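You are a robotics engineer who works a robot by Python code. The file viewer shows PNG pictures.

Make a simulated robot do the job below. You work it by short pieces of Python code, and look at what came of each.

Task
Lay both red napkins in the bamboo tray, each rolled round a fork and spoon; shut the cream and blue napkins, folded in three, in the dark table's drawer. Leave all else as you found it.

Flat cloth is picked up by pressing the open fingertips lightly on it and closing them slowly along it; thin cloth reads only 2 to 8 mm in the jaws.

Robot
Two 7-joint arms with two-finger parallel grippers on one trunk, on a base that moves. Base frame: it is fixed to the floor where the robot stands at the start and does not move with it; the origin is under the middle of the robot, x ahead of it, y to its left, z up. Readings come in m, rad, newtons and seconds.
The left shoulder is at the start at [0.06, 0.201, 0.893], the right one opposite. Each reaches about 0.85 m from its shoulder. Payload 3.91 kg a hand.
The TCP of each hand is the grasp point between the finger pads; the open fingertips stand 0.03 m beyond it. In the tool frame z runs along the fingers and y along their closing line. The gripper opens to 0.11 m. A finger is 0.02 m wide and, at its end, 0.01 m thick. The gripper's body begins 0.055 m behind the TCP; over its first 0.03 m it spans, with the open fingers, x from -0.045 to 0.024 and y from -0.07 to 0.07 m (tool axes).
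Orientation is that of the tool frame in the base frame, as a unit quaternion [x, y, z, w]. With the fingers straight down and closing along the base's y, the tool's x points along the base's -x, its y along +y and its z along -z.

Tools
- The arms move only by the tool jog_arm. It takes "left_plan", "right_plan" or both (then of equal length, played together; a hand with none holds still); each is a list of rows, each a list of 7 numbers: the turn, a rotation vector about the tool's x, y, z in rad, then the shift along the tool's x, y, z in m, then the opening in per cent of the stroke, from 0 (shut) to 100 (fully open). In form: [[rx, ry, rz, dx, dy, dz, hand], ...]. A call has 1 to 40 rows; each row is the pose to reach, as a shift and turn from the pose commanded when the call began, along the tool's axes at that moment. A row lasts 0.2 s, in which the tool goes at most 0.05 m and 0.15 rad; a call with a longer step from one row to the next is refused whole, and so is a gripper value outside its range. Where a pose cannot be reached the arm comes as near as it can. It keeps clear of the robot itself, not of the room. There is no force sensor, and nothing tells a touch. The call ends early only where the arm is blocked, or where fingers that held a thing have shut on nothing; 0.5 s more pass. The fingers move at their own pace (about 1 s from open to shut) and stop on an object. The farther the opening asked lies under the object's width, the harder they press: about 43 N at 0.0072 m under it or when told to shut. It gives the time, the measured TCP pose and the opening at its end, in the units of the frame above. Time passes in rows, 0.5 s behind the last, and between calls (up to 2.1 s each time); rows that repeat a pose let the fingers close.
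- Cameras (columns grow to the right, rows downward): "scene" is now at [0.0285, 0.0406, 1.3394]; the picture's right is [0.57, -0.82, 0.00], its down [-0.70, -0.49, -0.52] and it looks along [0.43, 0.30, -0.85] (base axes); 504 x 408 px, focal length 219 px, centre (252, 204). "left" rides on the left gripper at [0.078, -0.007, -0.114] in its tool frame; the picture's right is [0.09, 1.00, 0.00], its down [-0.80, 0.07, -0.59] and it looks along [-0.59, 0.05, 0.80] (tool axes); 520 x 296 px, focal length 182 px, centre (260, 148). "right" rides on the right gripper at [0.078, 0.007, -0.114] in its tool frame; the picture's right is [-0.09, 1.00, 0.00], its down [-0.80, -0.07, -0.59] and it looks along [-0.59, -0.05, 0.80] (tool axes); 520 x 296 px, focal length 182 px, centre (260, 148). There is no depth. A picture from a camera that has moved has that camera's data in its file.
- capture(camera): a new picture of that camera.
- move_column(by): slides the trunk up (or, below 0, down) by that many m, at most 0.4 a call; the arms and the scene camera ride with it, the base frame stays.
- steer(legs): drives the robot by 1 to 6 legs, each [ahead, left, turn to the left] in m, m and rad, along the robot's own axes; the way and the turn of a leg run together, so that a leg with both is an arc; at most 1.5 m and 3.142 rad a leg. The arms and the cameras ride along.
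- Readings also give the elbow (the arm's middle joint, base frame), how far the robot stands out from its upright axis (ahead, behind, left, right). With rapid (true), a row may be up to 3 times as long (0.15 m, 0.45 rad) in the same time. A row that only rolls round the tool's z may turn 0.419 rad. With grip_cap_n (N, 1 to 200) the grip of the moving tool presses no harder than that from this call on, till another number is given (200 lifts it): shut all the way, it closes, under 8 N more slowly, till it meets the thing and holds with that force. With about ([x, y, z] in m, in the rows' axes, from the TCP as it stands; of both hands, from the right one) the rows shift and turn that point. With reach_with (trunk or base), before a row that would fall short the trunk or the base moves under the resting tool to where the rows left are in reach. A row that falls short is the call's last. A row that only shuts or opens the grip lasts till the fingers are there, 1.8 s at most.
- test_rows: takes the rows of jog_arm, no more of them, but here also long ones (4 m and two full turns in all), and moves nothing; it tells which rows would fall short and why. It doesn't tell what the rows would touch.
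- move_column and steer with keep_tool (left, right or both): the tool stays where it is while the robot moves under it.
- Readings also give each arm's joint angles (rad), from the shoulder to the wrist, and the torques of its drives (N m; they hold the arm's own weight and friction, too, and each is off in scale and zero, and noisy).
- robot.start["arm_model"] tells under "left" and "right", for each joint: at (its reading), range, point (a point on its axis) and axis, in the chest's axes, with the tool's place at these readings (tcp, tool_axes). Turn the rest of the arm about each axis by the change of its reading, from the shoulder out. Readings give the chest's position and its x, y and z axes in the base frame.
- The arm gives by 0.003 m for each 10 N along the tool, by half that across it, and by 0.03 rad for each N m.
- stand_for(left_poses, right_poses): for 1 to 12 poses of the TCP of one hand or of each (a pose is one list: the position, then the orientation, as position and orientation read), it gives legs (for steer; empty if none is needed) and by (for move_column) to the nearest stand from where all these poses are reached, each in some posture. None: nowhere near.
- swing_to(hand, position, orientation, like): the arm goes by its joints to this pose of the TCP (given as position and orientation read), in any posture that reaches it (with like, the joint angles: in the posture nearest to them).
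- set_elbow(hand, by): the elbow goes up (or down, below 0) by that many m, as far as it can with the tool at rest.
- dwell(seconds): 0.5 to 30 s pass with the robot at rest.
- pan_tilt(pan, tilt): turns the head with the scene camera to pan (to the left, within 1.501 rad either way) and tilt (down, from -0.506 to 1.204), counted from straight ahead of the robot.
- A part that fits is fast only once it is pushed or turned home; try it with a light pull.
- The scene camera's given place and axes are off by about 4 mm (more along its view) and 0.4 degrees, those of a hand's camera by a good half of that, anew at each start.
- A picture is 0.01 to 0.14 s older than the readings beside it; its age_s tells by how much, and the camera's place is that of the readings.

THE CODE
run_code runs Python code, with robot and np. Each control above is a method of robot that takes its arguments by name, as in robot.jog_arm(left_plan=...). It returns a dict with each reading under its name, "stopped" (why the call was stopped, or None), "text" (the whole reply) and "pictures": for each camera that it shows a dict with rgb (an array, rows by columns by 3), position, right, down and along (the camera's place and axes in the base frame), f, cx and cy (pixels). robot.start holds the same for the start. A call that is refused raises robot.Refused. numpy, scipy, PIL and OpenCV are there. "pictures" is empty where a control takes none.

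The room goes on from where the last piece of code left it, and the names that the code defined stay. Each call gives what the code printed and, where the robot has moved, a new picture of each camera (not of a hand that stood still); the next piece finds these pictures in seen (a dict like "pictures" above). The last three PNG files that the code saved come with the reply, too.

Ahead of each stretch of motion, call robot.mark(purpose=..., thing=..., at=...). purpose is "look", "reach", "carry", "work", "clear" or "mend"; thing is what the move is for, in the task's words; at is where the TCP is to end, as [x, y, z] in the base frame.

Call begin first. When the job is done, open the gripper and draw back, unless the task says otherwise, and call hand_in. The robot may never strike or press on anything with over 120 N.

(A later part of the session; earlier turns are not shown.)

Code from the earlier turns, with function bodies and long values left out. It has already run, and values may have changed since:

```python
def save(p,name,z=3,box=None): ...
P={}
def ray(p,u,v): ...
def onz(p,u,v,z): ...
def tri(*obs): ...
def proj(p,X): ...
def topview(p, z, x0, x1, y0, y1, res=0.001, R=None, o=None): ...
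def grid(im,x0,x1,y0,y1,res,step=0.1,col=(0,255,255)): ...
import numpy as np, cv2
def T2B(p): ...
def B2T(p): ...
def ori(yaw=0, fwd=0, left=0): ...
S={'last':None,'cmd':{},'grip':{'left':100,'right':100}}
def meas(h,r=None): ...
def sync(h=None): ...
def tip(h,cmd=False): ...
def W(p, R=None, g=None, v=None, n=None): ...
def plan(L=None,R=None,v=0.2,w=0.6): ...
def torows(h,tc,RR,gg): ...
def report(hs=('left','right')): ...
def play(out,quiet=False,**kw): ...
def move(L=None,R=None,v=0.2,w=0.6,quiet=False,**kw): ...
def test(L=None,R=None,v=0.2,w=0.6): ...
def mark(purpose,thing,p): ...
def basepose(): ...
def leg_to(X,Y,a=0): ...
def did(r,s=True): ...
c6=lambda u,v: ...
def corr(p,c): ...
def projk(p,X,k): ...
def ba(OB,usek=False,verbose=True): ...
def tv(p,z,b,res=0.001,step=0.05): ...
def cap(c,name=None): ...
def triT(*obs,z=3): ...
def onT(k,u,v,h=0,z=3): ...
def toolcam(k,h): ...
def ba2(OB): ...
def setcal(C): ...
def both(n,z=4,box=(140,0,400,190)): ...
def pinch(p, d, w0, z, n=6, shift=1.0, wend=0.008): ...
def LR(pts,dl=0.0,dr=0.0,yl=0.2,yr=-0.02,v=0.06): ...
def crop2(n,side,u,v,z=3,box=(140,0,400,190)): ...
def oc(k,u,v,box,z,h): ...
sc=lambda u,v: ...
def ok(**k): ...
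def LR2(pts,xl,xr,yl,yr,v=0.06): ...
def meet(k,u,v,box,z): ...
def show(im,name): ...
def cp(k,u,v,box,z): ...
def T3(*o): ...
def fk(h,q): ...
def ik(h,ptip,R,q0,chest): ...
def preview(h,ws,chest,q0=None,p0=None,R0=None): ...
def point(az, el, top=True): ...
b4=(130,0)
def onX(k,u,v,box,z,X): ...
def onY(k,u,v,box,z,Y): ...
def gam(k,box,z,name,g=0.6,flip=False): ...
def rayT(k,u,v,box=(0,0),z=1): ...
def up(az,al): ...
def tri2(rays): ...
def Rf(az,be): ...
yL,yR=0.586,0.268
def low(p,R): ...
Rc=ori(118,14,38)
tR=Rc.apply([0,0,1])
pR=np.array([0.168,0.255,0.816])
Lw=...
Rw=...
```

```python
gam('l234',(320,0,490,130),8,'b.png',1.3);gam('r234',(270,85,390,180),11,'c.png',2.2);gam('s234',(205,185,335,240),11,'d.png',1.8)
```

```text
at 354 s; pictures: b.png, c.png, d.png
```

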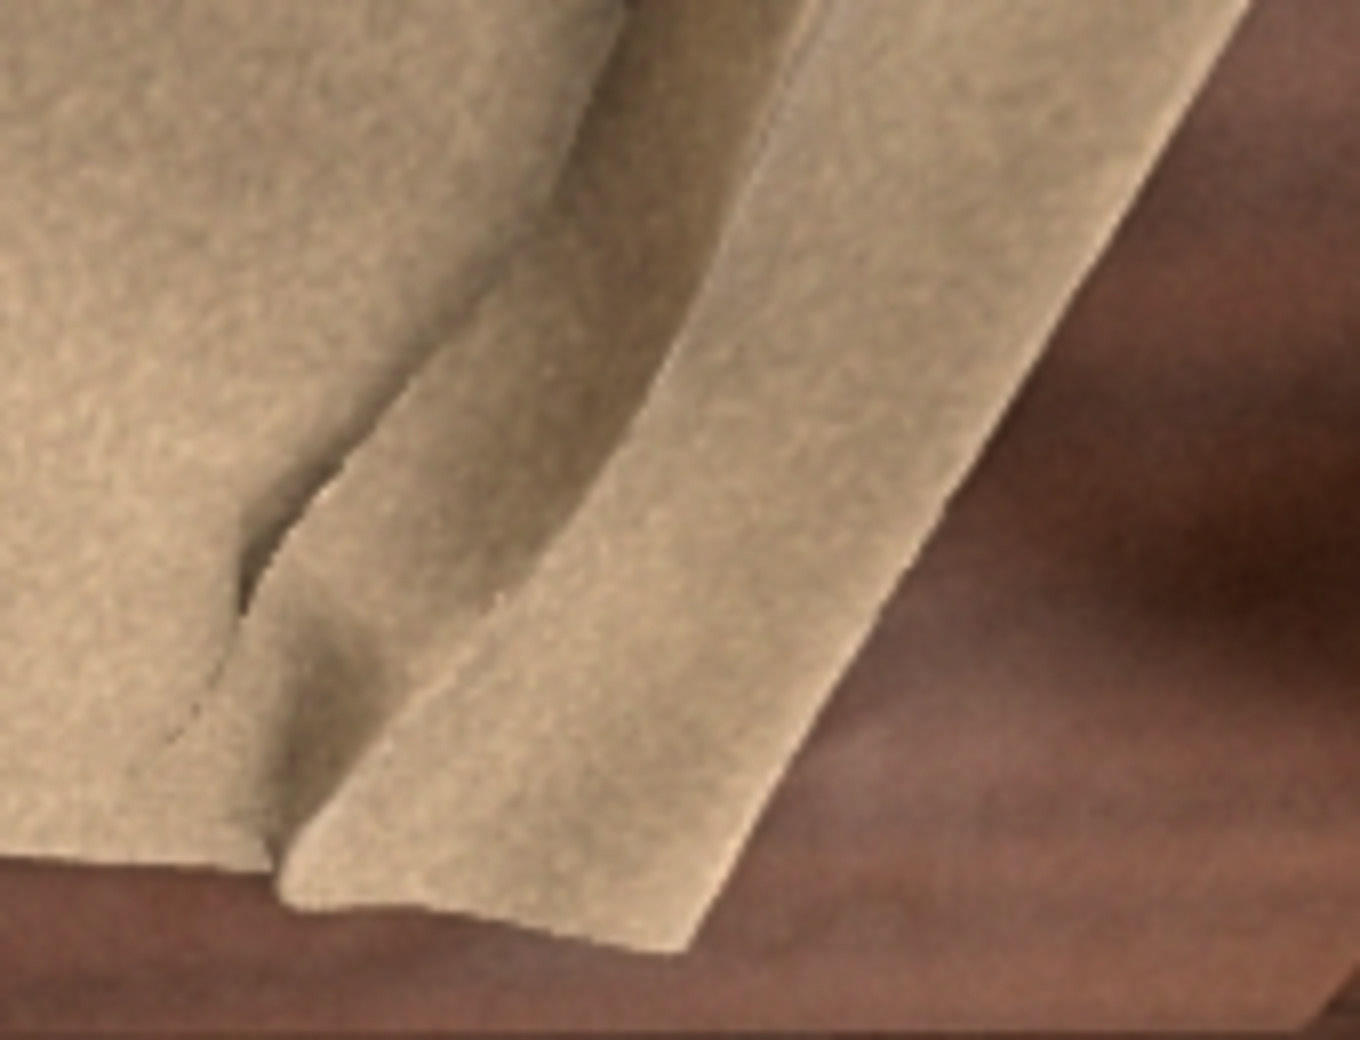

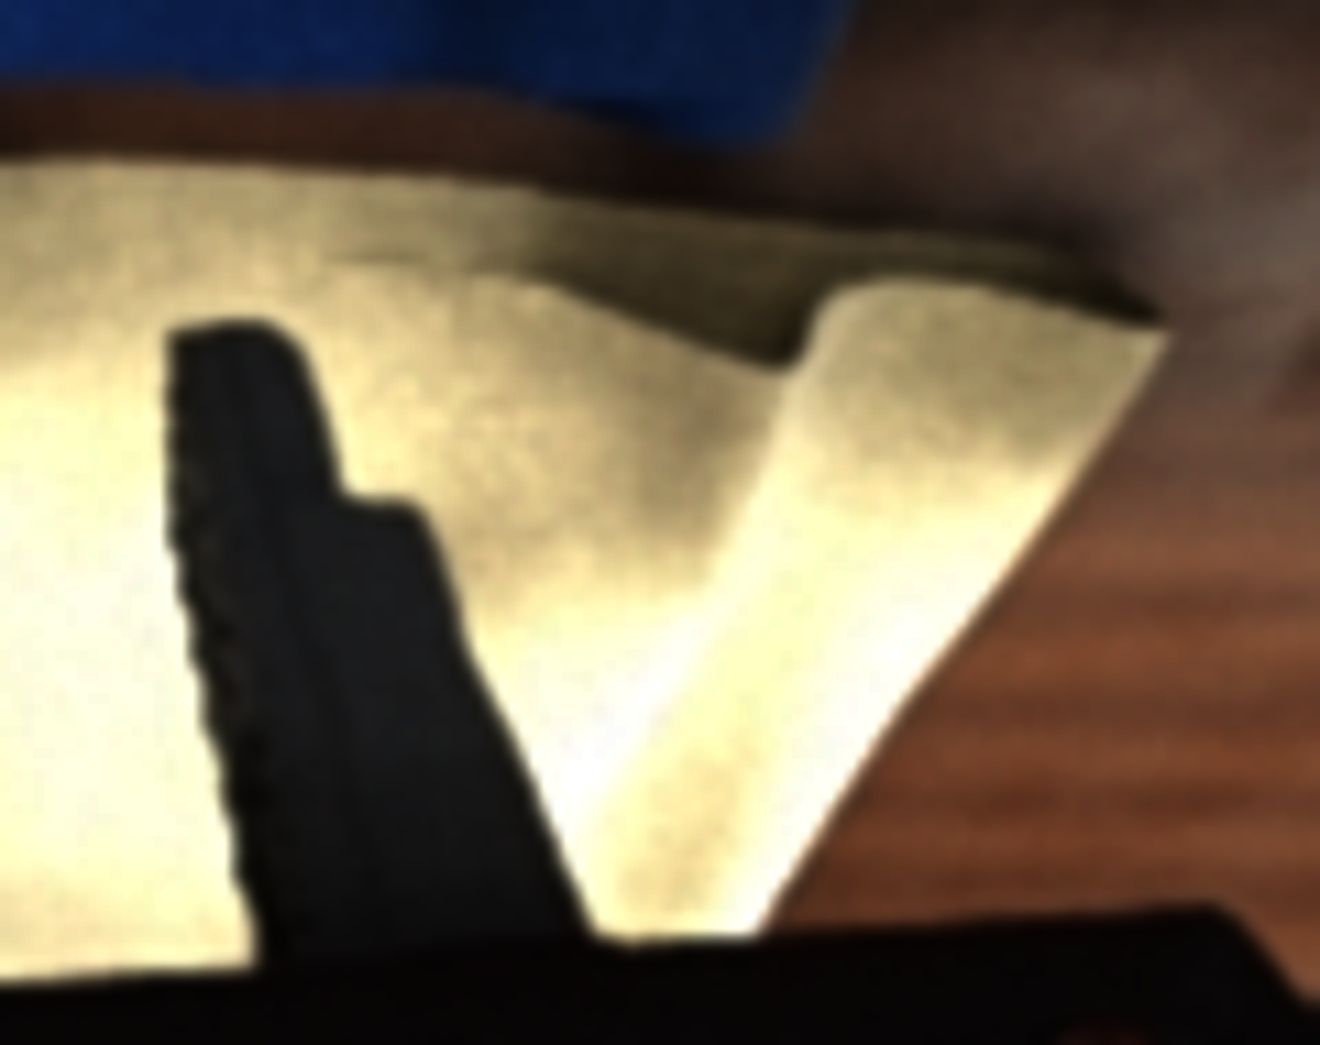

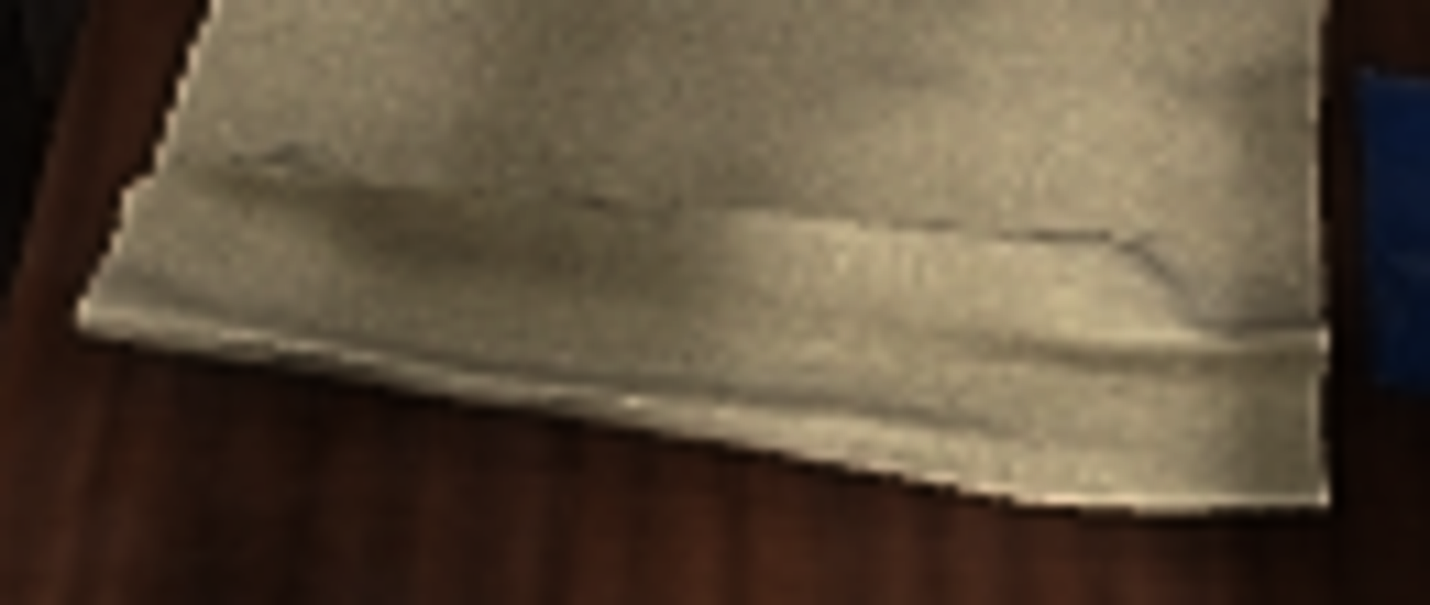

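```python
bl=(320,0);br=(270,85);bsx=(205,185)
print('L crest end',T3(cp('l234',285,905,bl,8),cp('s234',125,190,bsx,11)))
print('L fold end',T3(cp('l234',688,950,bl,8),cp('s234',78,322,bsx,11)))
print('L edge bump',T3(cp('l234',290,530,bl,8),cp('s234',298,150,bsx,11)))
for u,v in [(165,750),(240,615),(420,370),(550,205),(625,10)]: print('L edge',oc('l234',u,v,bl,8,0.003))
print('R crest end',T3(cp('r234',880,280,br,11),cp('s234',1326,345,bsx,11)))
print('R fold end',T3(cp('r234',1168,330,br,11),cp('s234',1328,503,bsx,11)))
for u,v in [(330,263),(540,280),(780,372),(1040,245)]: print('R edge',oc('r234',u,v,br,11,0.003),oc('r234',u,v,br,11,0.012))
# ridge by epipolar matching
se=[(125,190),(210,165),(400,188),(600,203),(800,215),(1000,232),(1130,238)]
for u,v in [(400,710),(560,530),(680,320),(800,20)]:
    best=[]
    for i in range(len(se)-1):
        for f in np.linspace(0,1,21):
            a=np.array(se[i])*(1-f)+np.array(se[i+1])*f
            p,e=T3(cp('l234',u,v,bl,8),cp('s234',a[0],a[1],bsx,11));best.append((e[0],p))
    print('ridge',min(best,key=lambda x:x[0]))
print('far corners',onT('l234',645,296,0.001),onT('r234',620,271,0.001))
```

```text
L crest end (array([0.177 , 0.5924, 0.7973]), [0.0007, 0.0007])
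L fold end (array([0.1204, 0.5938, 0.8113]), [0.0013, 0.0013])
L edge bump (array([0.194 , 0.538 , 0.8004]), [0.0027, 0.0027])
L edge [0.2049 0.5651 0.8025]
L edge [0.199  0.5459 0.8025]
L edge [0.1842 0.5159 0.8025]
L edge [0.1746 0.4985 0.8025]
L edge [0.1734 0.4802 0.8025]
R crest end (array([0.1369, 0.2356, 0.8192]), [0.0057, 0.0057])
R fold end (array([0.0947, 0.2415, 0.8125]), [0.0002, 0.0002])
R edge [0.1919 0.242  0.8025] [0.1937 0.2356 0.8115]
R edge [0.1659 0.2438 0.8025] [0.1688 0.2373 0.8115]
R edge [0.1325 0.2572 0.8025] [0.1369 0.2501 0.8115]
R edge [0.1081 0.2371 0.8025] [0.1136 0.2309 0.8115]
ridge (0.0006, array([0.1778, 0.5559, 0.8121]))
ridge (0.0004, array([0.1705, 0.531 , 0.8206]))
ridge (0.0006, array([0.1675, 0.5081, 0.8231]))
ridge (0.0004, array([0.1673, 0.4816, 0.8233]))
far corners [0.3558 0.569  0.8005] [0.3154 0.2178 0.8005]
at 354 s; pictures: none, as the robot has not moved
```

```python
mark('mend','cream napkin',[0.222,0.574,0.802])
Lw=[W([0.215,0.569,0.835],ori(84,0),g=0.0),W([0.196,0.569,0.812],g=0.0),W([0.196,0.569,0.8018],v=0.03)]
Rw=[W([0.195,0.25,0.84],ori(86,0),g=0.0),W([0.181,0.256,0.814],ori(84,0),g=0.0),W([0.181,0.256,0.8018],v=0.03)]
move(L=Lw,R=Rw,v=0.12)
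both('235');gam('l235',(130,0,390,190),5,'b.png',1.3)
move(L=[W([0.222,0.573,0.8018],n=5)],R=[W([0.195,0.245,0.8018],n=5)])
both('236');gam('l236',(130,0,390,190),5,'c.png',1.3);gam('s236',(205,160,335,240),11,'d.png',1.8)
```

```text
left tip [0.1964 0.5701 0.8019] err mm [0.4 1.2 0.1] deg [-0.2  0.  -0.1] w 0.0 q [-0.738, 0.766, -0.815, 1.716, 0.237, 0.885, 1.386] tq [-5.14, -9.32, -0.85, -4.21, 0.02, -0.09, 0.11] elb [-0.05  0.55  1.23]
right tip [0.1805 0.2573 0.8024] err mm [-0.5  1.3  0.6] deg [-0.  -0.  -0.1] w 0.0 q [-0.782, 0.742, -0.859, 1.782, 0.248, 0.859, -1.559] tq [-4.25, -9.14, -0.9, -6.07, -0.15, 0.04, 0.18] elb [-0.06  0.28  1.24]
t 356.9 stopped None chest [-0.278  0.415  0.952]
left tip [0.2221 0.5737 0.802 ] err mm [0.1 0.8 0.2] deg [-0.2  0.  -0.1] w 0.0 q [-0.681, 0.812, -0.796, 1.611, 0.248, 0.932, 1.372] tq [-5.51, -10.93, -1.13, -3.86, -0.04, -0.23, 0.07] elb [-0.03  0.55  1.22]
right tip [0.1944 0.2467 0.802 ] err mm [-0.6  1.7  0.2] deg [-0.  -0.  -0.1] w 0.0 q [-0.731, 0.756, -0.846, 1.733, 0.246, 0.88, -1.583] tq [-4.16, -9.32, -0.82, -6.25, -0.14, -0.04, 0.16] elb [-0.05  0.28  1.24]
t 358.3 stopped None chest [-0.278  0.415  0.952]
at 358 s; pictures: scene, right, left, b.png, c.png, d.png
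```

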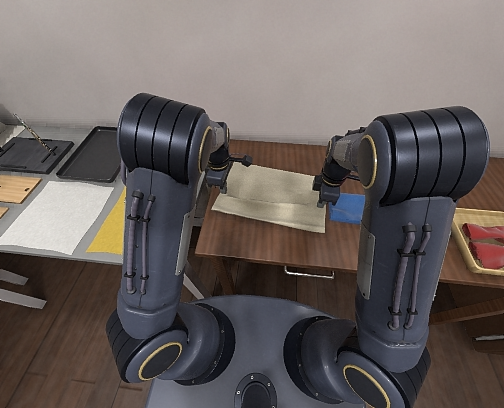

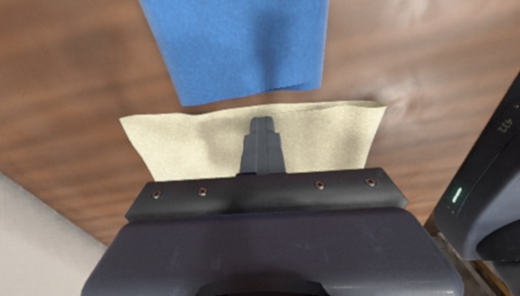

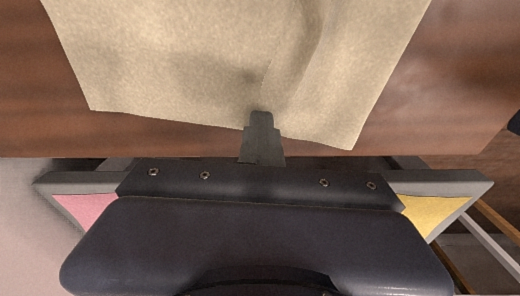

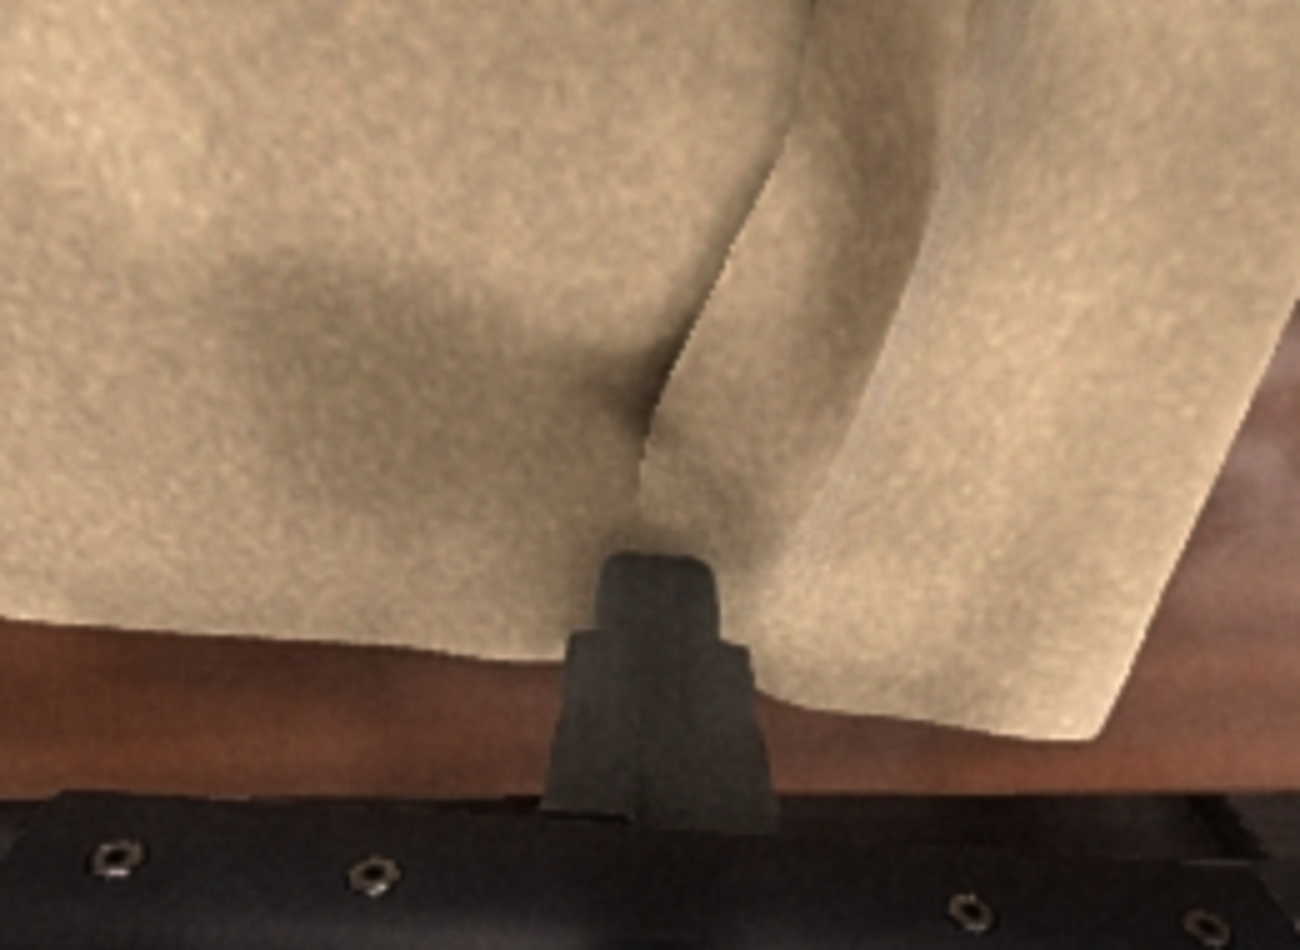

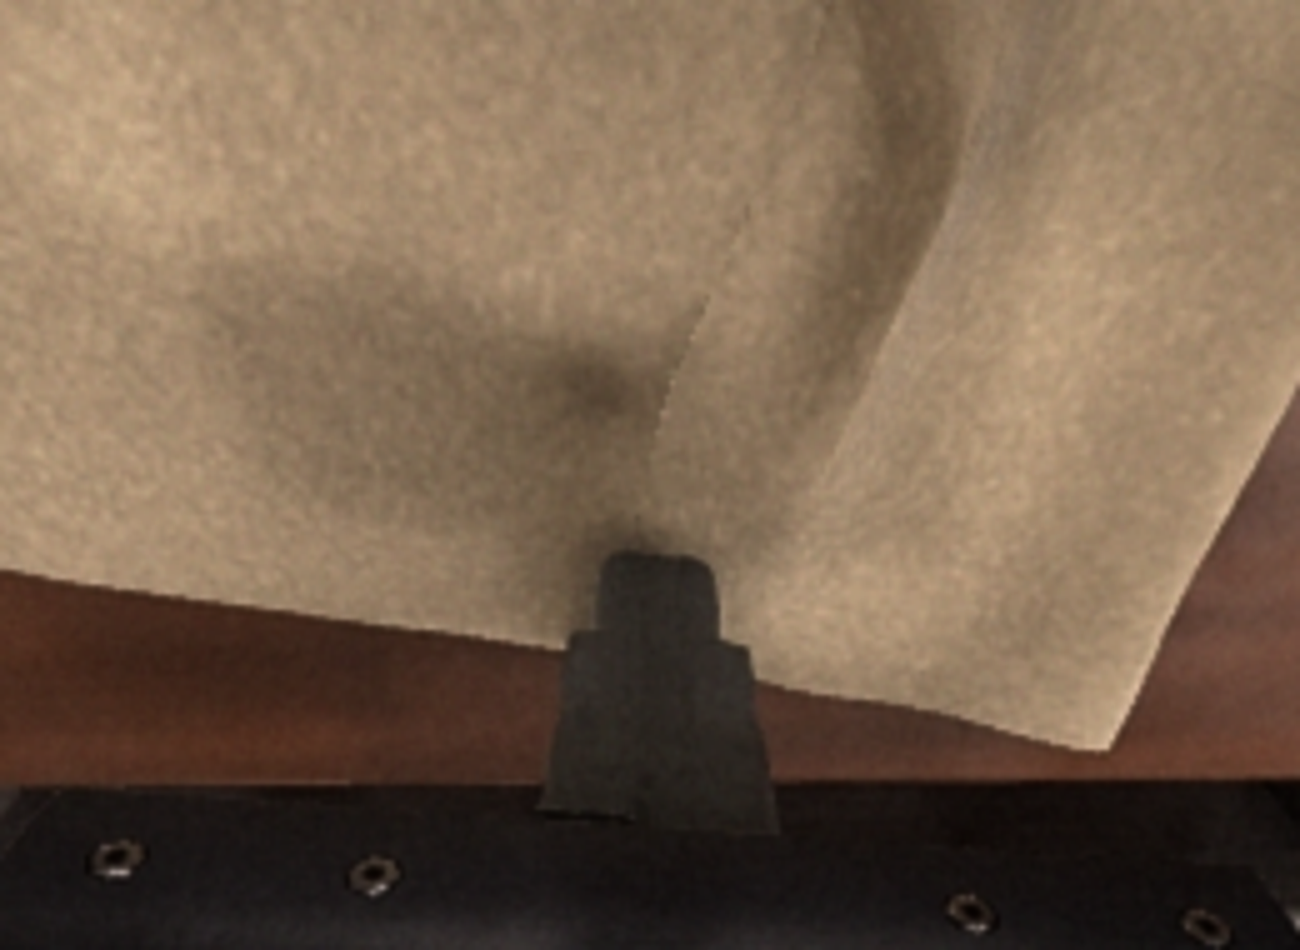

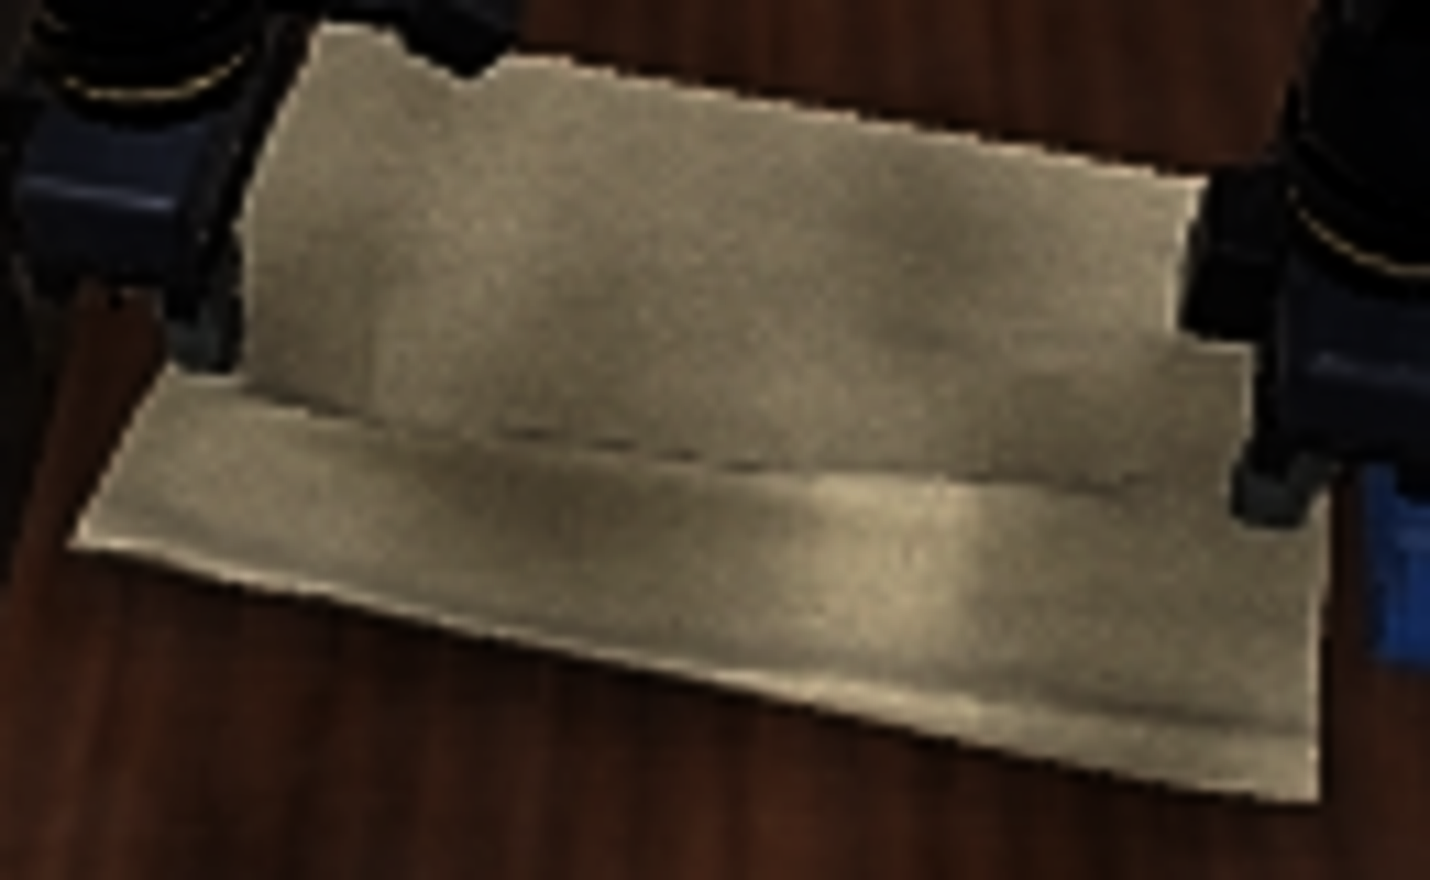

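```python
bsx=(205,160)
se=[(245,385),(330,410),(420,432),(520,435),(620,445),(740,467),(900,473),(1120,487)]
for u,v in [(830,470),(890,330),(945,215),(970,100),(990,10)]:
    best=[]
    for i in range(len(se)-1):
        for f in np.linspace(0,1,21):
            a=np.array(se[i])*(1-f)+np.array(se[i+1])*f
            p,e=T3(cp('l236',u,v,b4,5),cp('s236',a[0],a[1],bsx,11));best.append((e[0],p))
    print('ridge',min(best,key=lambda x:x[0]))
for u,v in [(650,480),(705,300),(750,205),(815,40)]: print('L edge',oc('l236',u,v,b4,5,0.003))
for u,v in se: print('scene ridge',oc('s236',u,v,bsx,11,0.003),oc('s236',u,v,bsx,11,0.022))
show(tv(P['s236'],0.803,(0.03,0.45,0.15,0.68),0.0005),'d.png');gam('r236',(110,80,400,190),5,'c.png',2.2)
```

```text
ridge (0.0002, array([0.1955, 0.5458, 0.8134]))
ridge (0.0003, array([0.1895, 0.5256, 0.815 ]))
ridge (0.0001, array([0.1851, 0.5122, 0.8175]))
ridge (0.0004, array([0.1837, 0.501 , 0.8163]))
ridge (0.0001, array([0.1834, 0.4923, 0.8175]))
L edge [0.2225 0.5506 0.8025]
L edge [0.2139 0.524  0.8025]
L edge [0.2079 0.5121 0.8025]
L edge [0.2005 0.4943 0.8025]
scene ridge [0.2064 0.5593 0.8025] [0.1923 0.5551 0.8215]
scene ridge [0.1994 0.5317 0.8025] [0.1855 0.5284 0.8215]
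scene ridge [0.1937 0.5031 0.8025] [0.18   0.5007 0.8215]
scene ridge [0.1955 0.4726 0.8025] [0.1817 0.4712 0.8215]
scene ridge [0.1947 0.4419 0.8025] [0.1809 0.4415 0.8215]
scene ridge [0.19   0.4052 0.8025] [0.1764 0.4059 0.8215]
scene ridge [0.1924 0.3571 0.8025] [0.1787 0.3594 0.8215]
scene ridge [0.1935 0.2913 0.8025] [0.1798 0.2957 0.8215]
at 358 s; pictures: d.png, c.png
```

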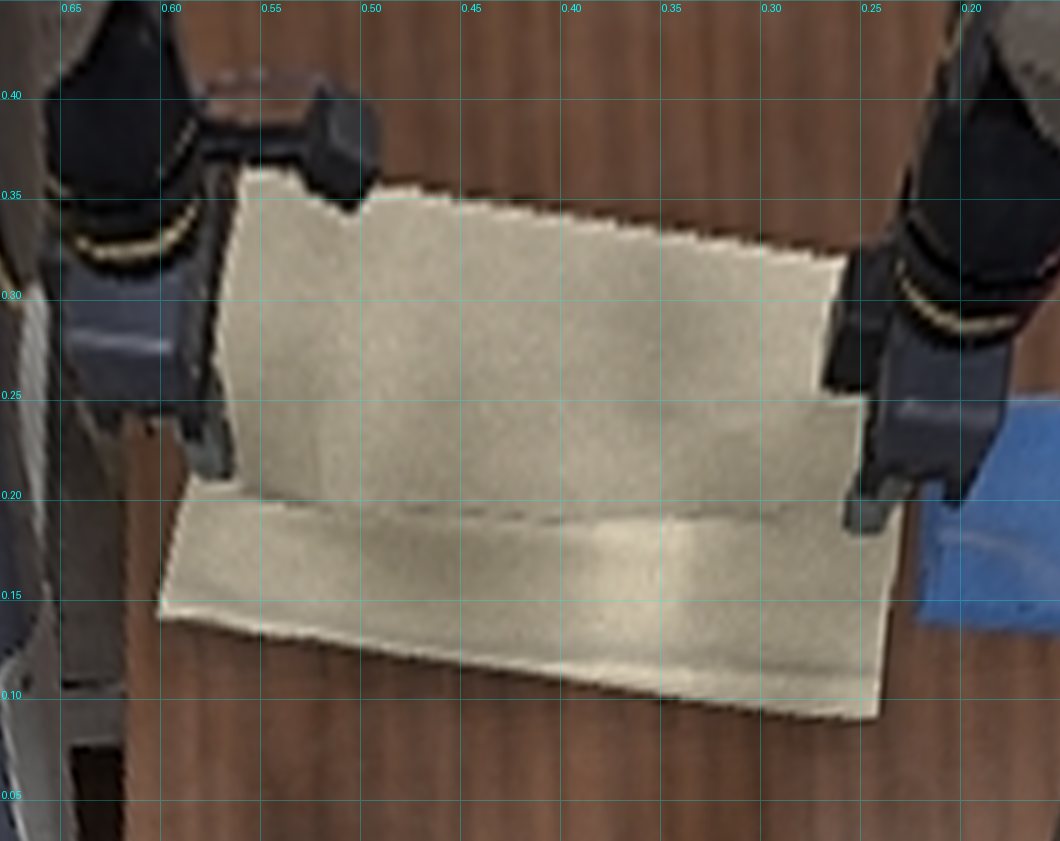

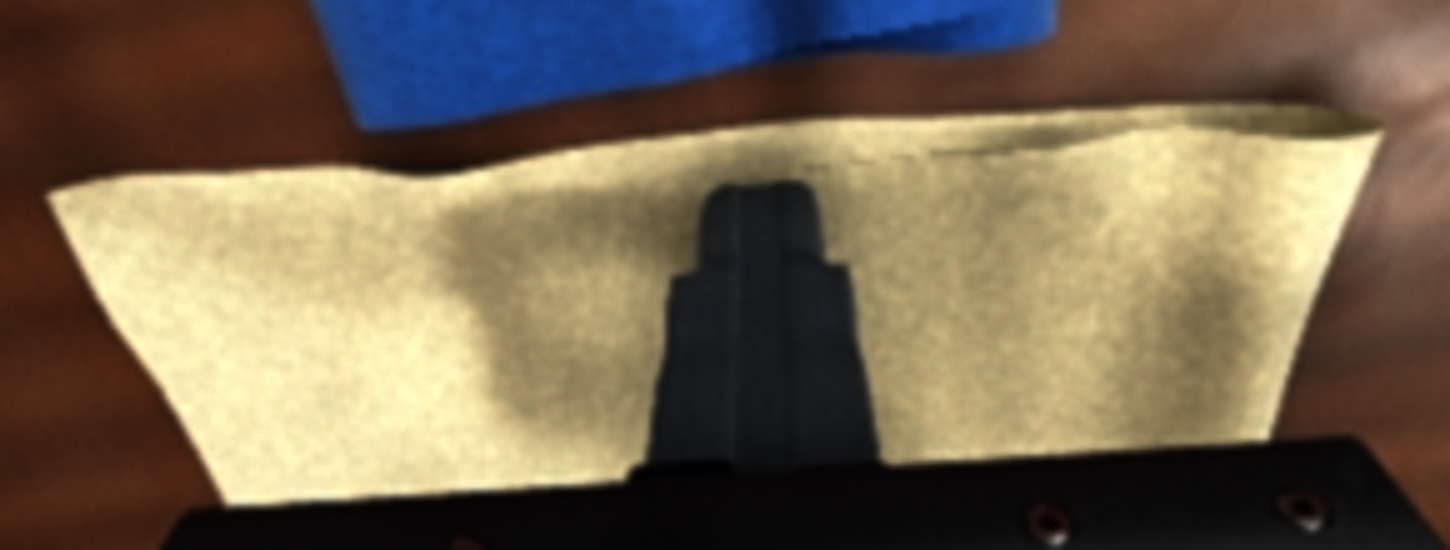

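```python
mark('mend','cream napkin',[0.19,0.45,0.83])
Lw=[W([0.222,0.57,0.825]),W([0.205,0.45,0.845],ori(84,0))]
Rw=[W([0.20,0.244,0.825],g=0.01),W([0.285,0.232,0.85],ori(84,0),g=0.05)]
if ok(L=Lw,R=Rw): move(L=Lw,R=Rw,v=0.13)
both('237');gam('l237',(130,0,390,190),5,'b.png',1.8);gam('r237',(130,0,390,190),5,'c.png',1.8);gam('s237',(205,160,335,240),11,'d.png',1.8)
```

```text
5 rows: every row is in reach
left tip [0.2054 0.4509 0.8454] err mm [0.4 0.9 0.4] deg [-0. -0.  0.] w 0.0 q [-0.93, 0.857, -0.778, 1.517, 0.26, 1.072, 1.646] tq [-5.0, -12.11, -1.5, -4.54, -0.07, -0.08, 0.04] elb [-0.07  0.5   1.23]
right tip [0.2849 0.2332 0.8497] err mm [ 0.1  1.2 -0.3] deg [-0.1  0.4 -0.1] w 0.0499 q [-0.571, 0.869, -0.82, 1.283, 0.262, 1.183, -1.592] tq [-6.13, -12.58, -1.35, -6.83, -0.22, -0.06, 0.16] elb [-0.    0.27  1.2 ]
t 360.0 stopped None chest [-0.278  0.415  0.952]
at 360 s; pictures: scene, right, left, b.png, c.png, d.png
```

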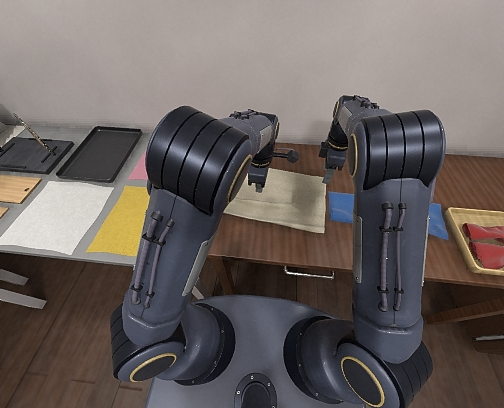

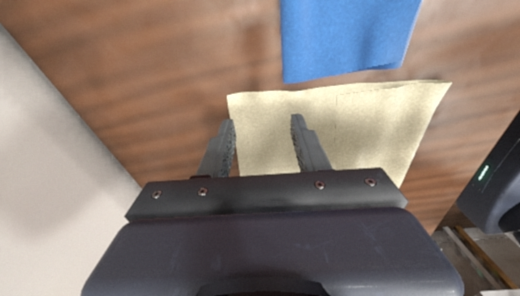

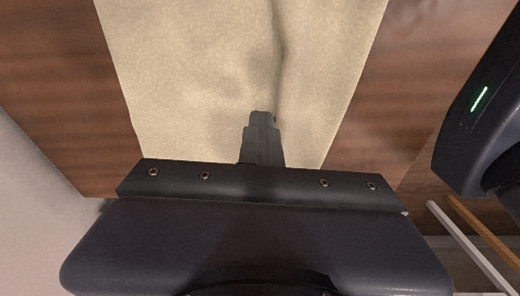

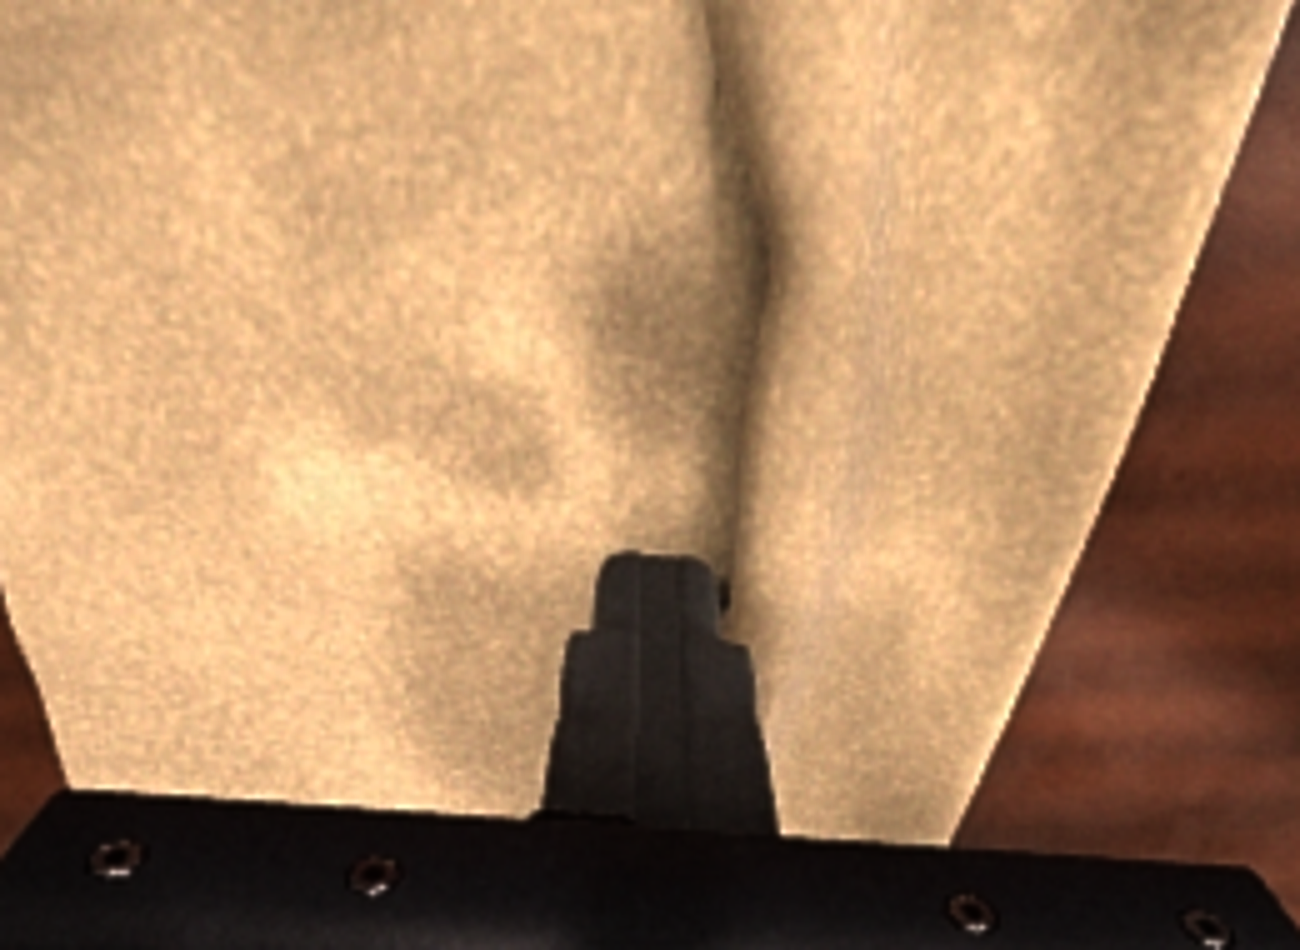

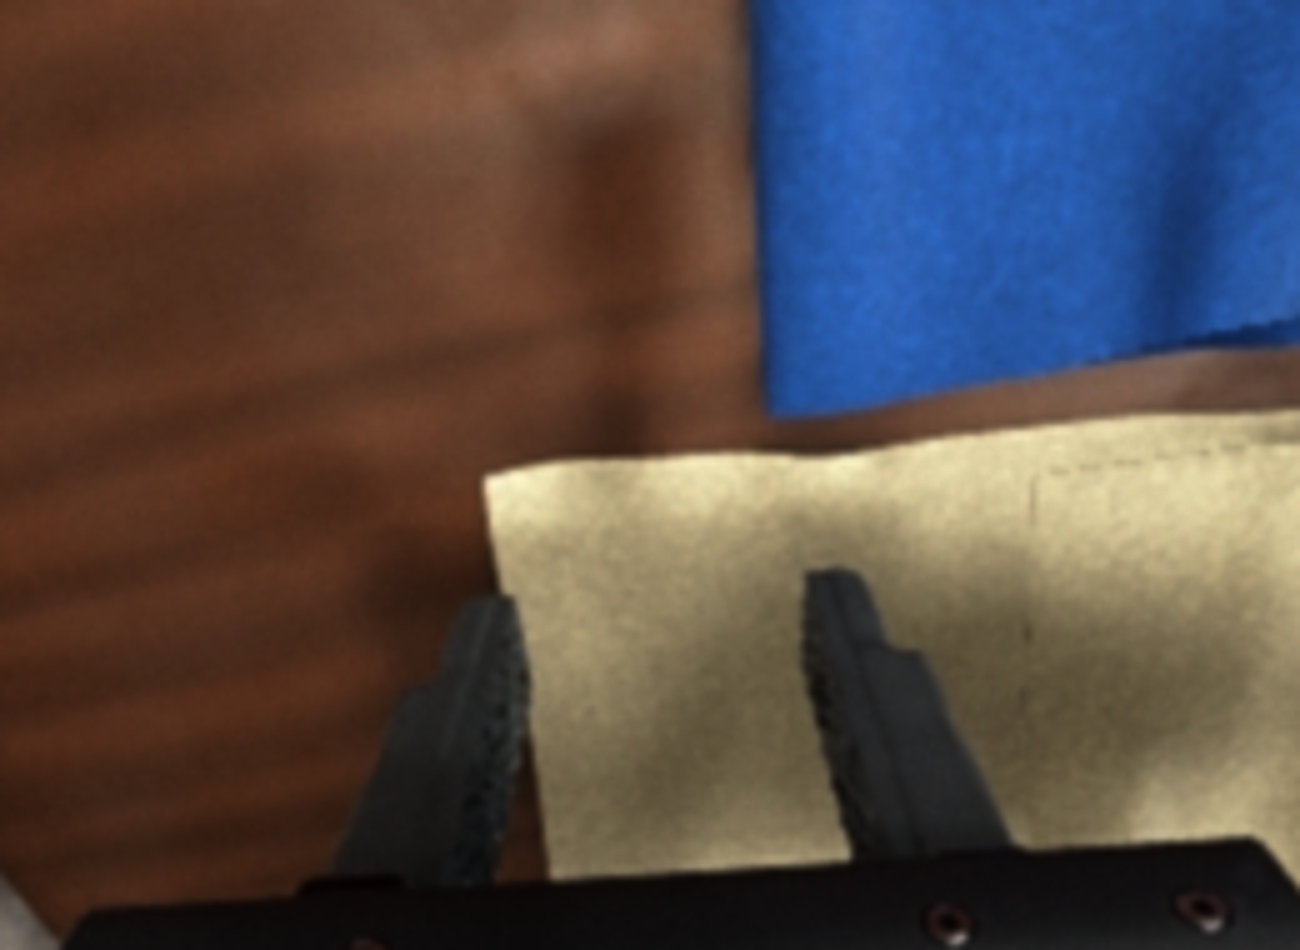

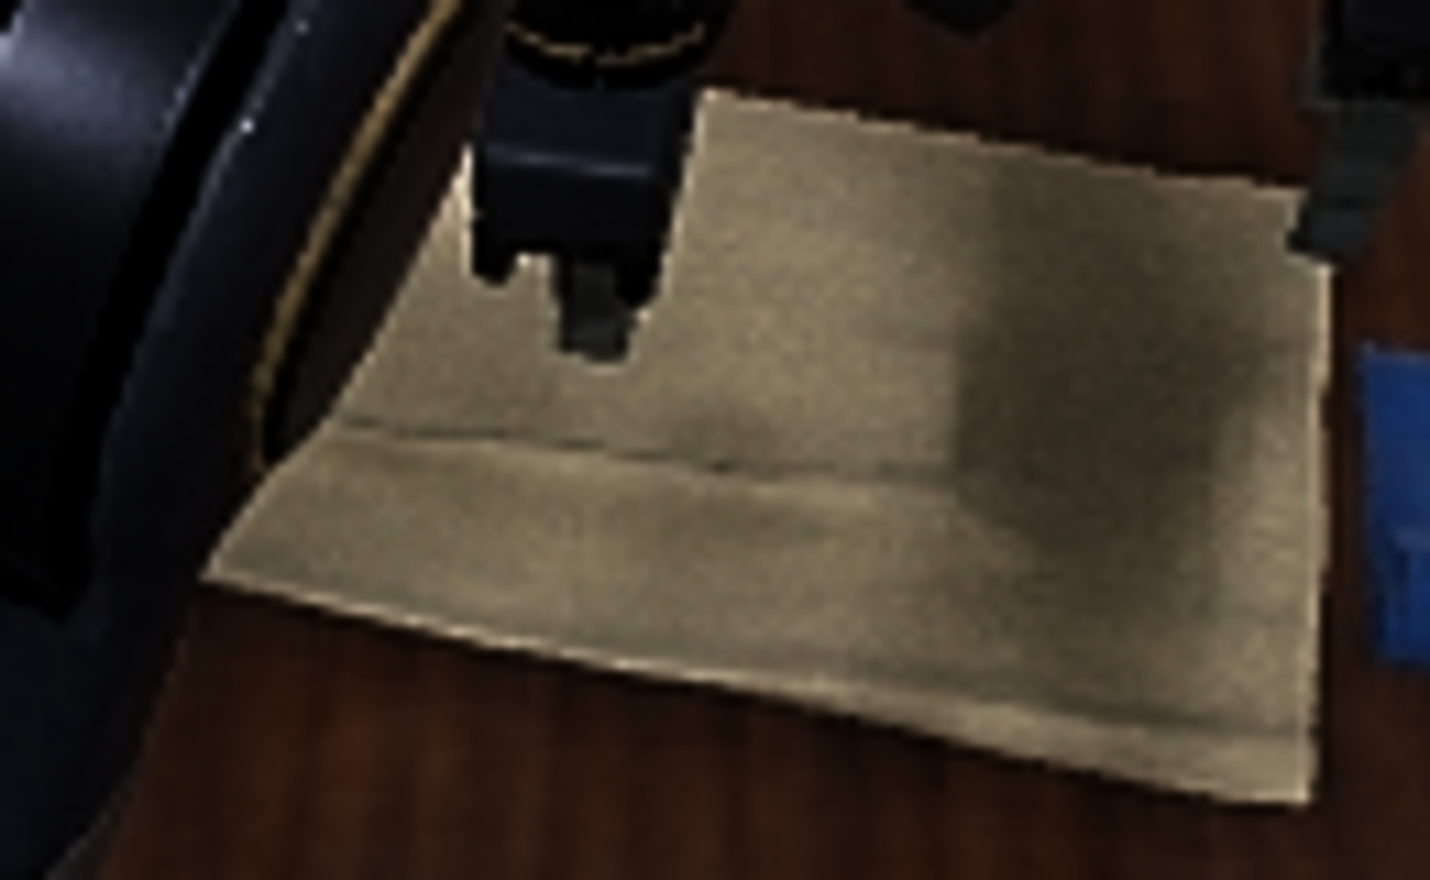

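```python
mark('mend','cream napkin',[0.183,0.482,0.8065])
pL=np.array([0.183,0.482,0.8065])
move(L=[W(pL+[0.001,-0.003,0.02],g=0.032,n=3),W(pL,v=0.05),W(pL,g=0.0,n=4)],v=0.1)
both('238');gam('l238',(130,0,390,190),5,'b.png',1.8)
if S['last']['left_grip_width']>0.0005:
    move(L=[W([0.180,0.482,0.83]),W([0.168,0.484,0.853],ori(84,8))],v=0.07)
both('239');gam('l239',(130,0,390,190),5,'c.png',1.8);gam('s239',(205,160,335,240),11,'d.png',1.8)
```

```text
left tip [0.1834 0.4832 0.8066] err mm [0.4 1.1 0.1] deg [0.  0.2 0. ] w 0.002 q [-0.899, 0.834, -0.771, 1.686, 0.262, 0.916, 1.58] tq [-4.59, -10.33, -1.26, -4.0, -0.08, -0.17, 0.05] elb [-0.06  0.51  1.23]
t 363.7 stopped None chest [-0.278  0.415  0.952]
left tip [0.1676 0.485  0.8531] err mm [-0.3  1.   0.1] deg [ 0.1  0.2 -0.1] w 0.002 q [-1.086, 0.684, -0.878, 1.815, 0.178, 0.834, 1.658] tq [-3.71, -7.58, -1.17, -4.91, -0.12, -0.23, 0.02] elb [-0.12  0.53  1.26]
t 365.0 stopped None chest [-0.278  0.415  0.952]
at 365 s; pictures: scene, left, b.png, c.png, d.png
```

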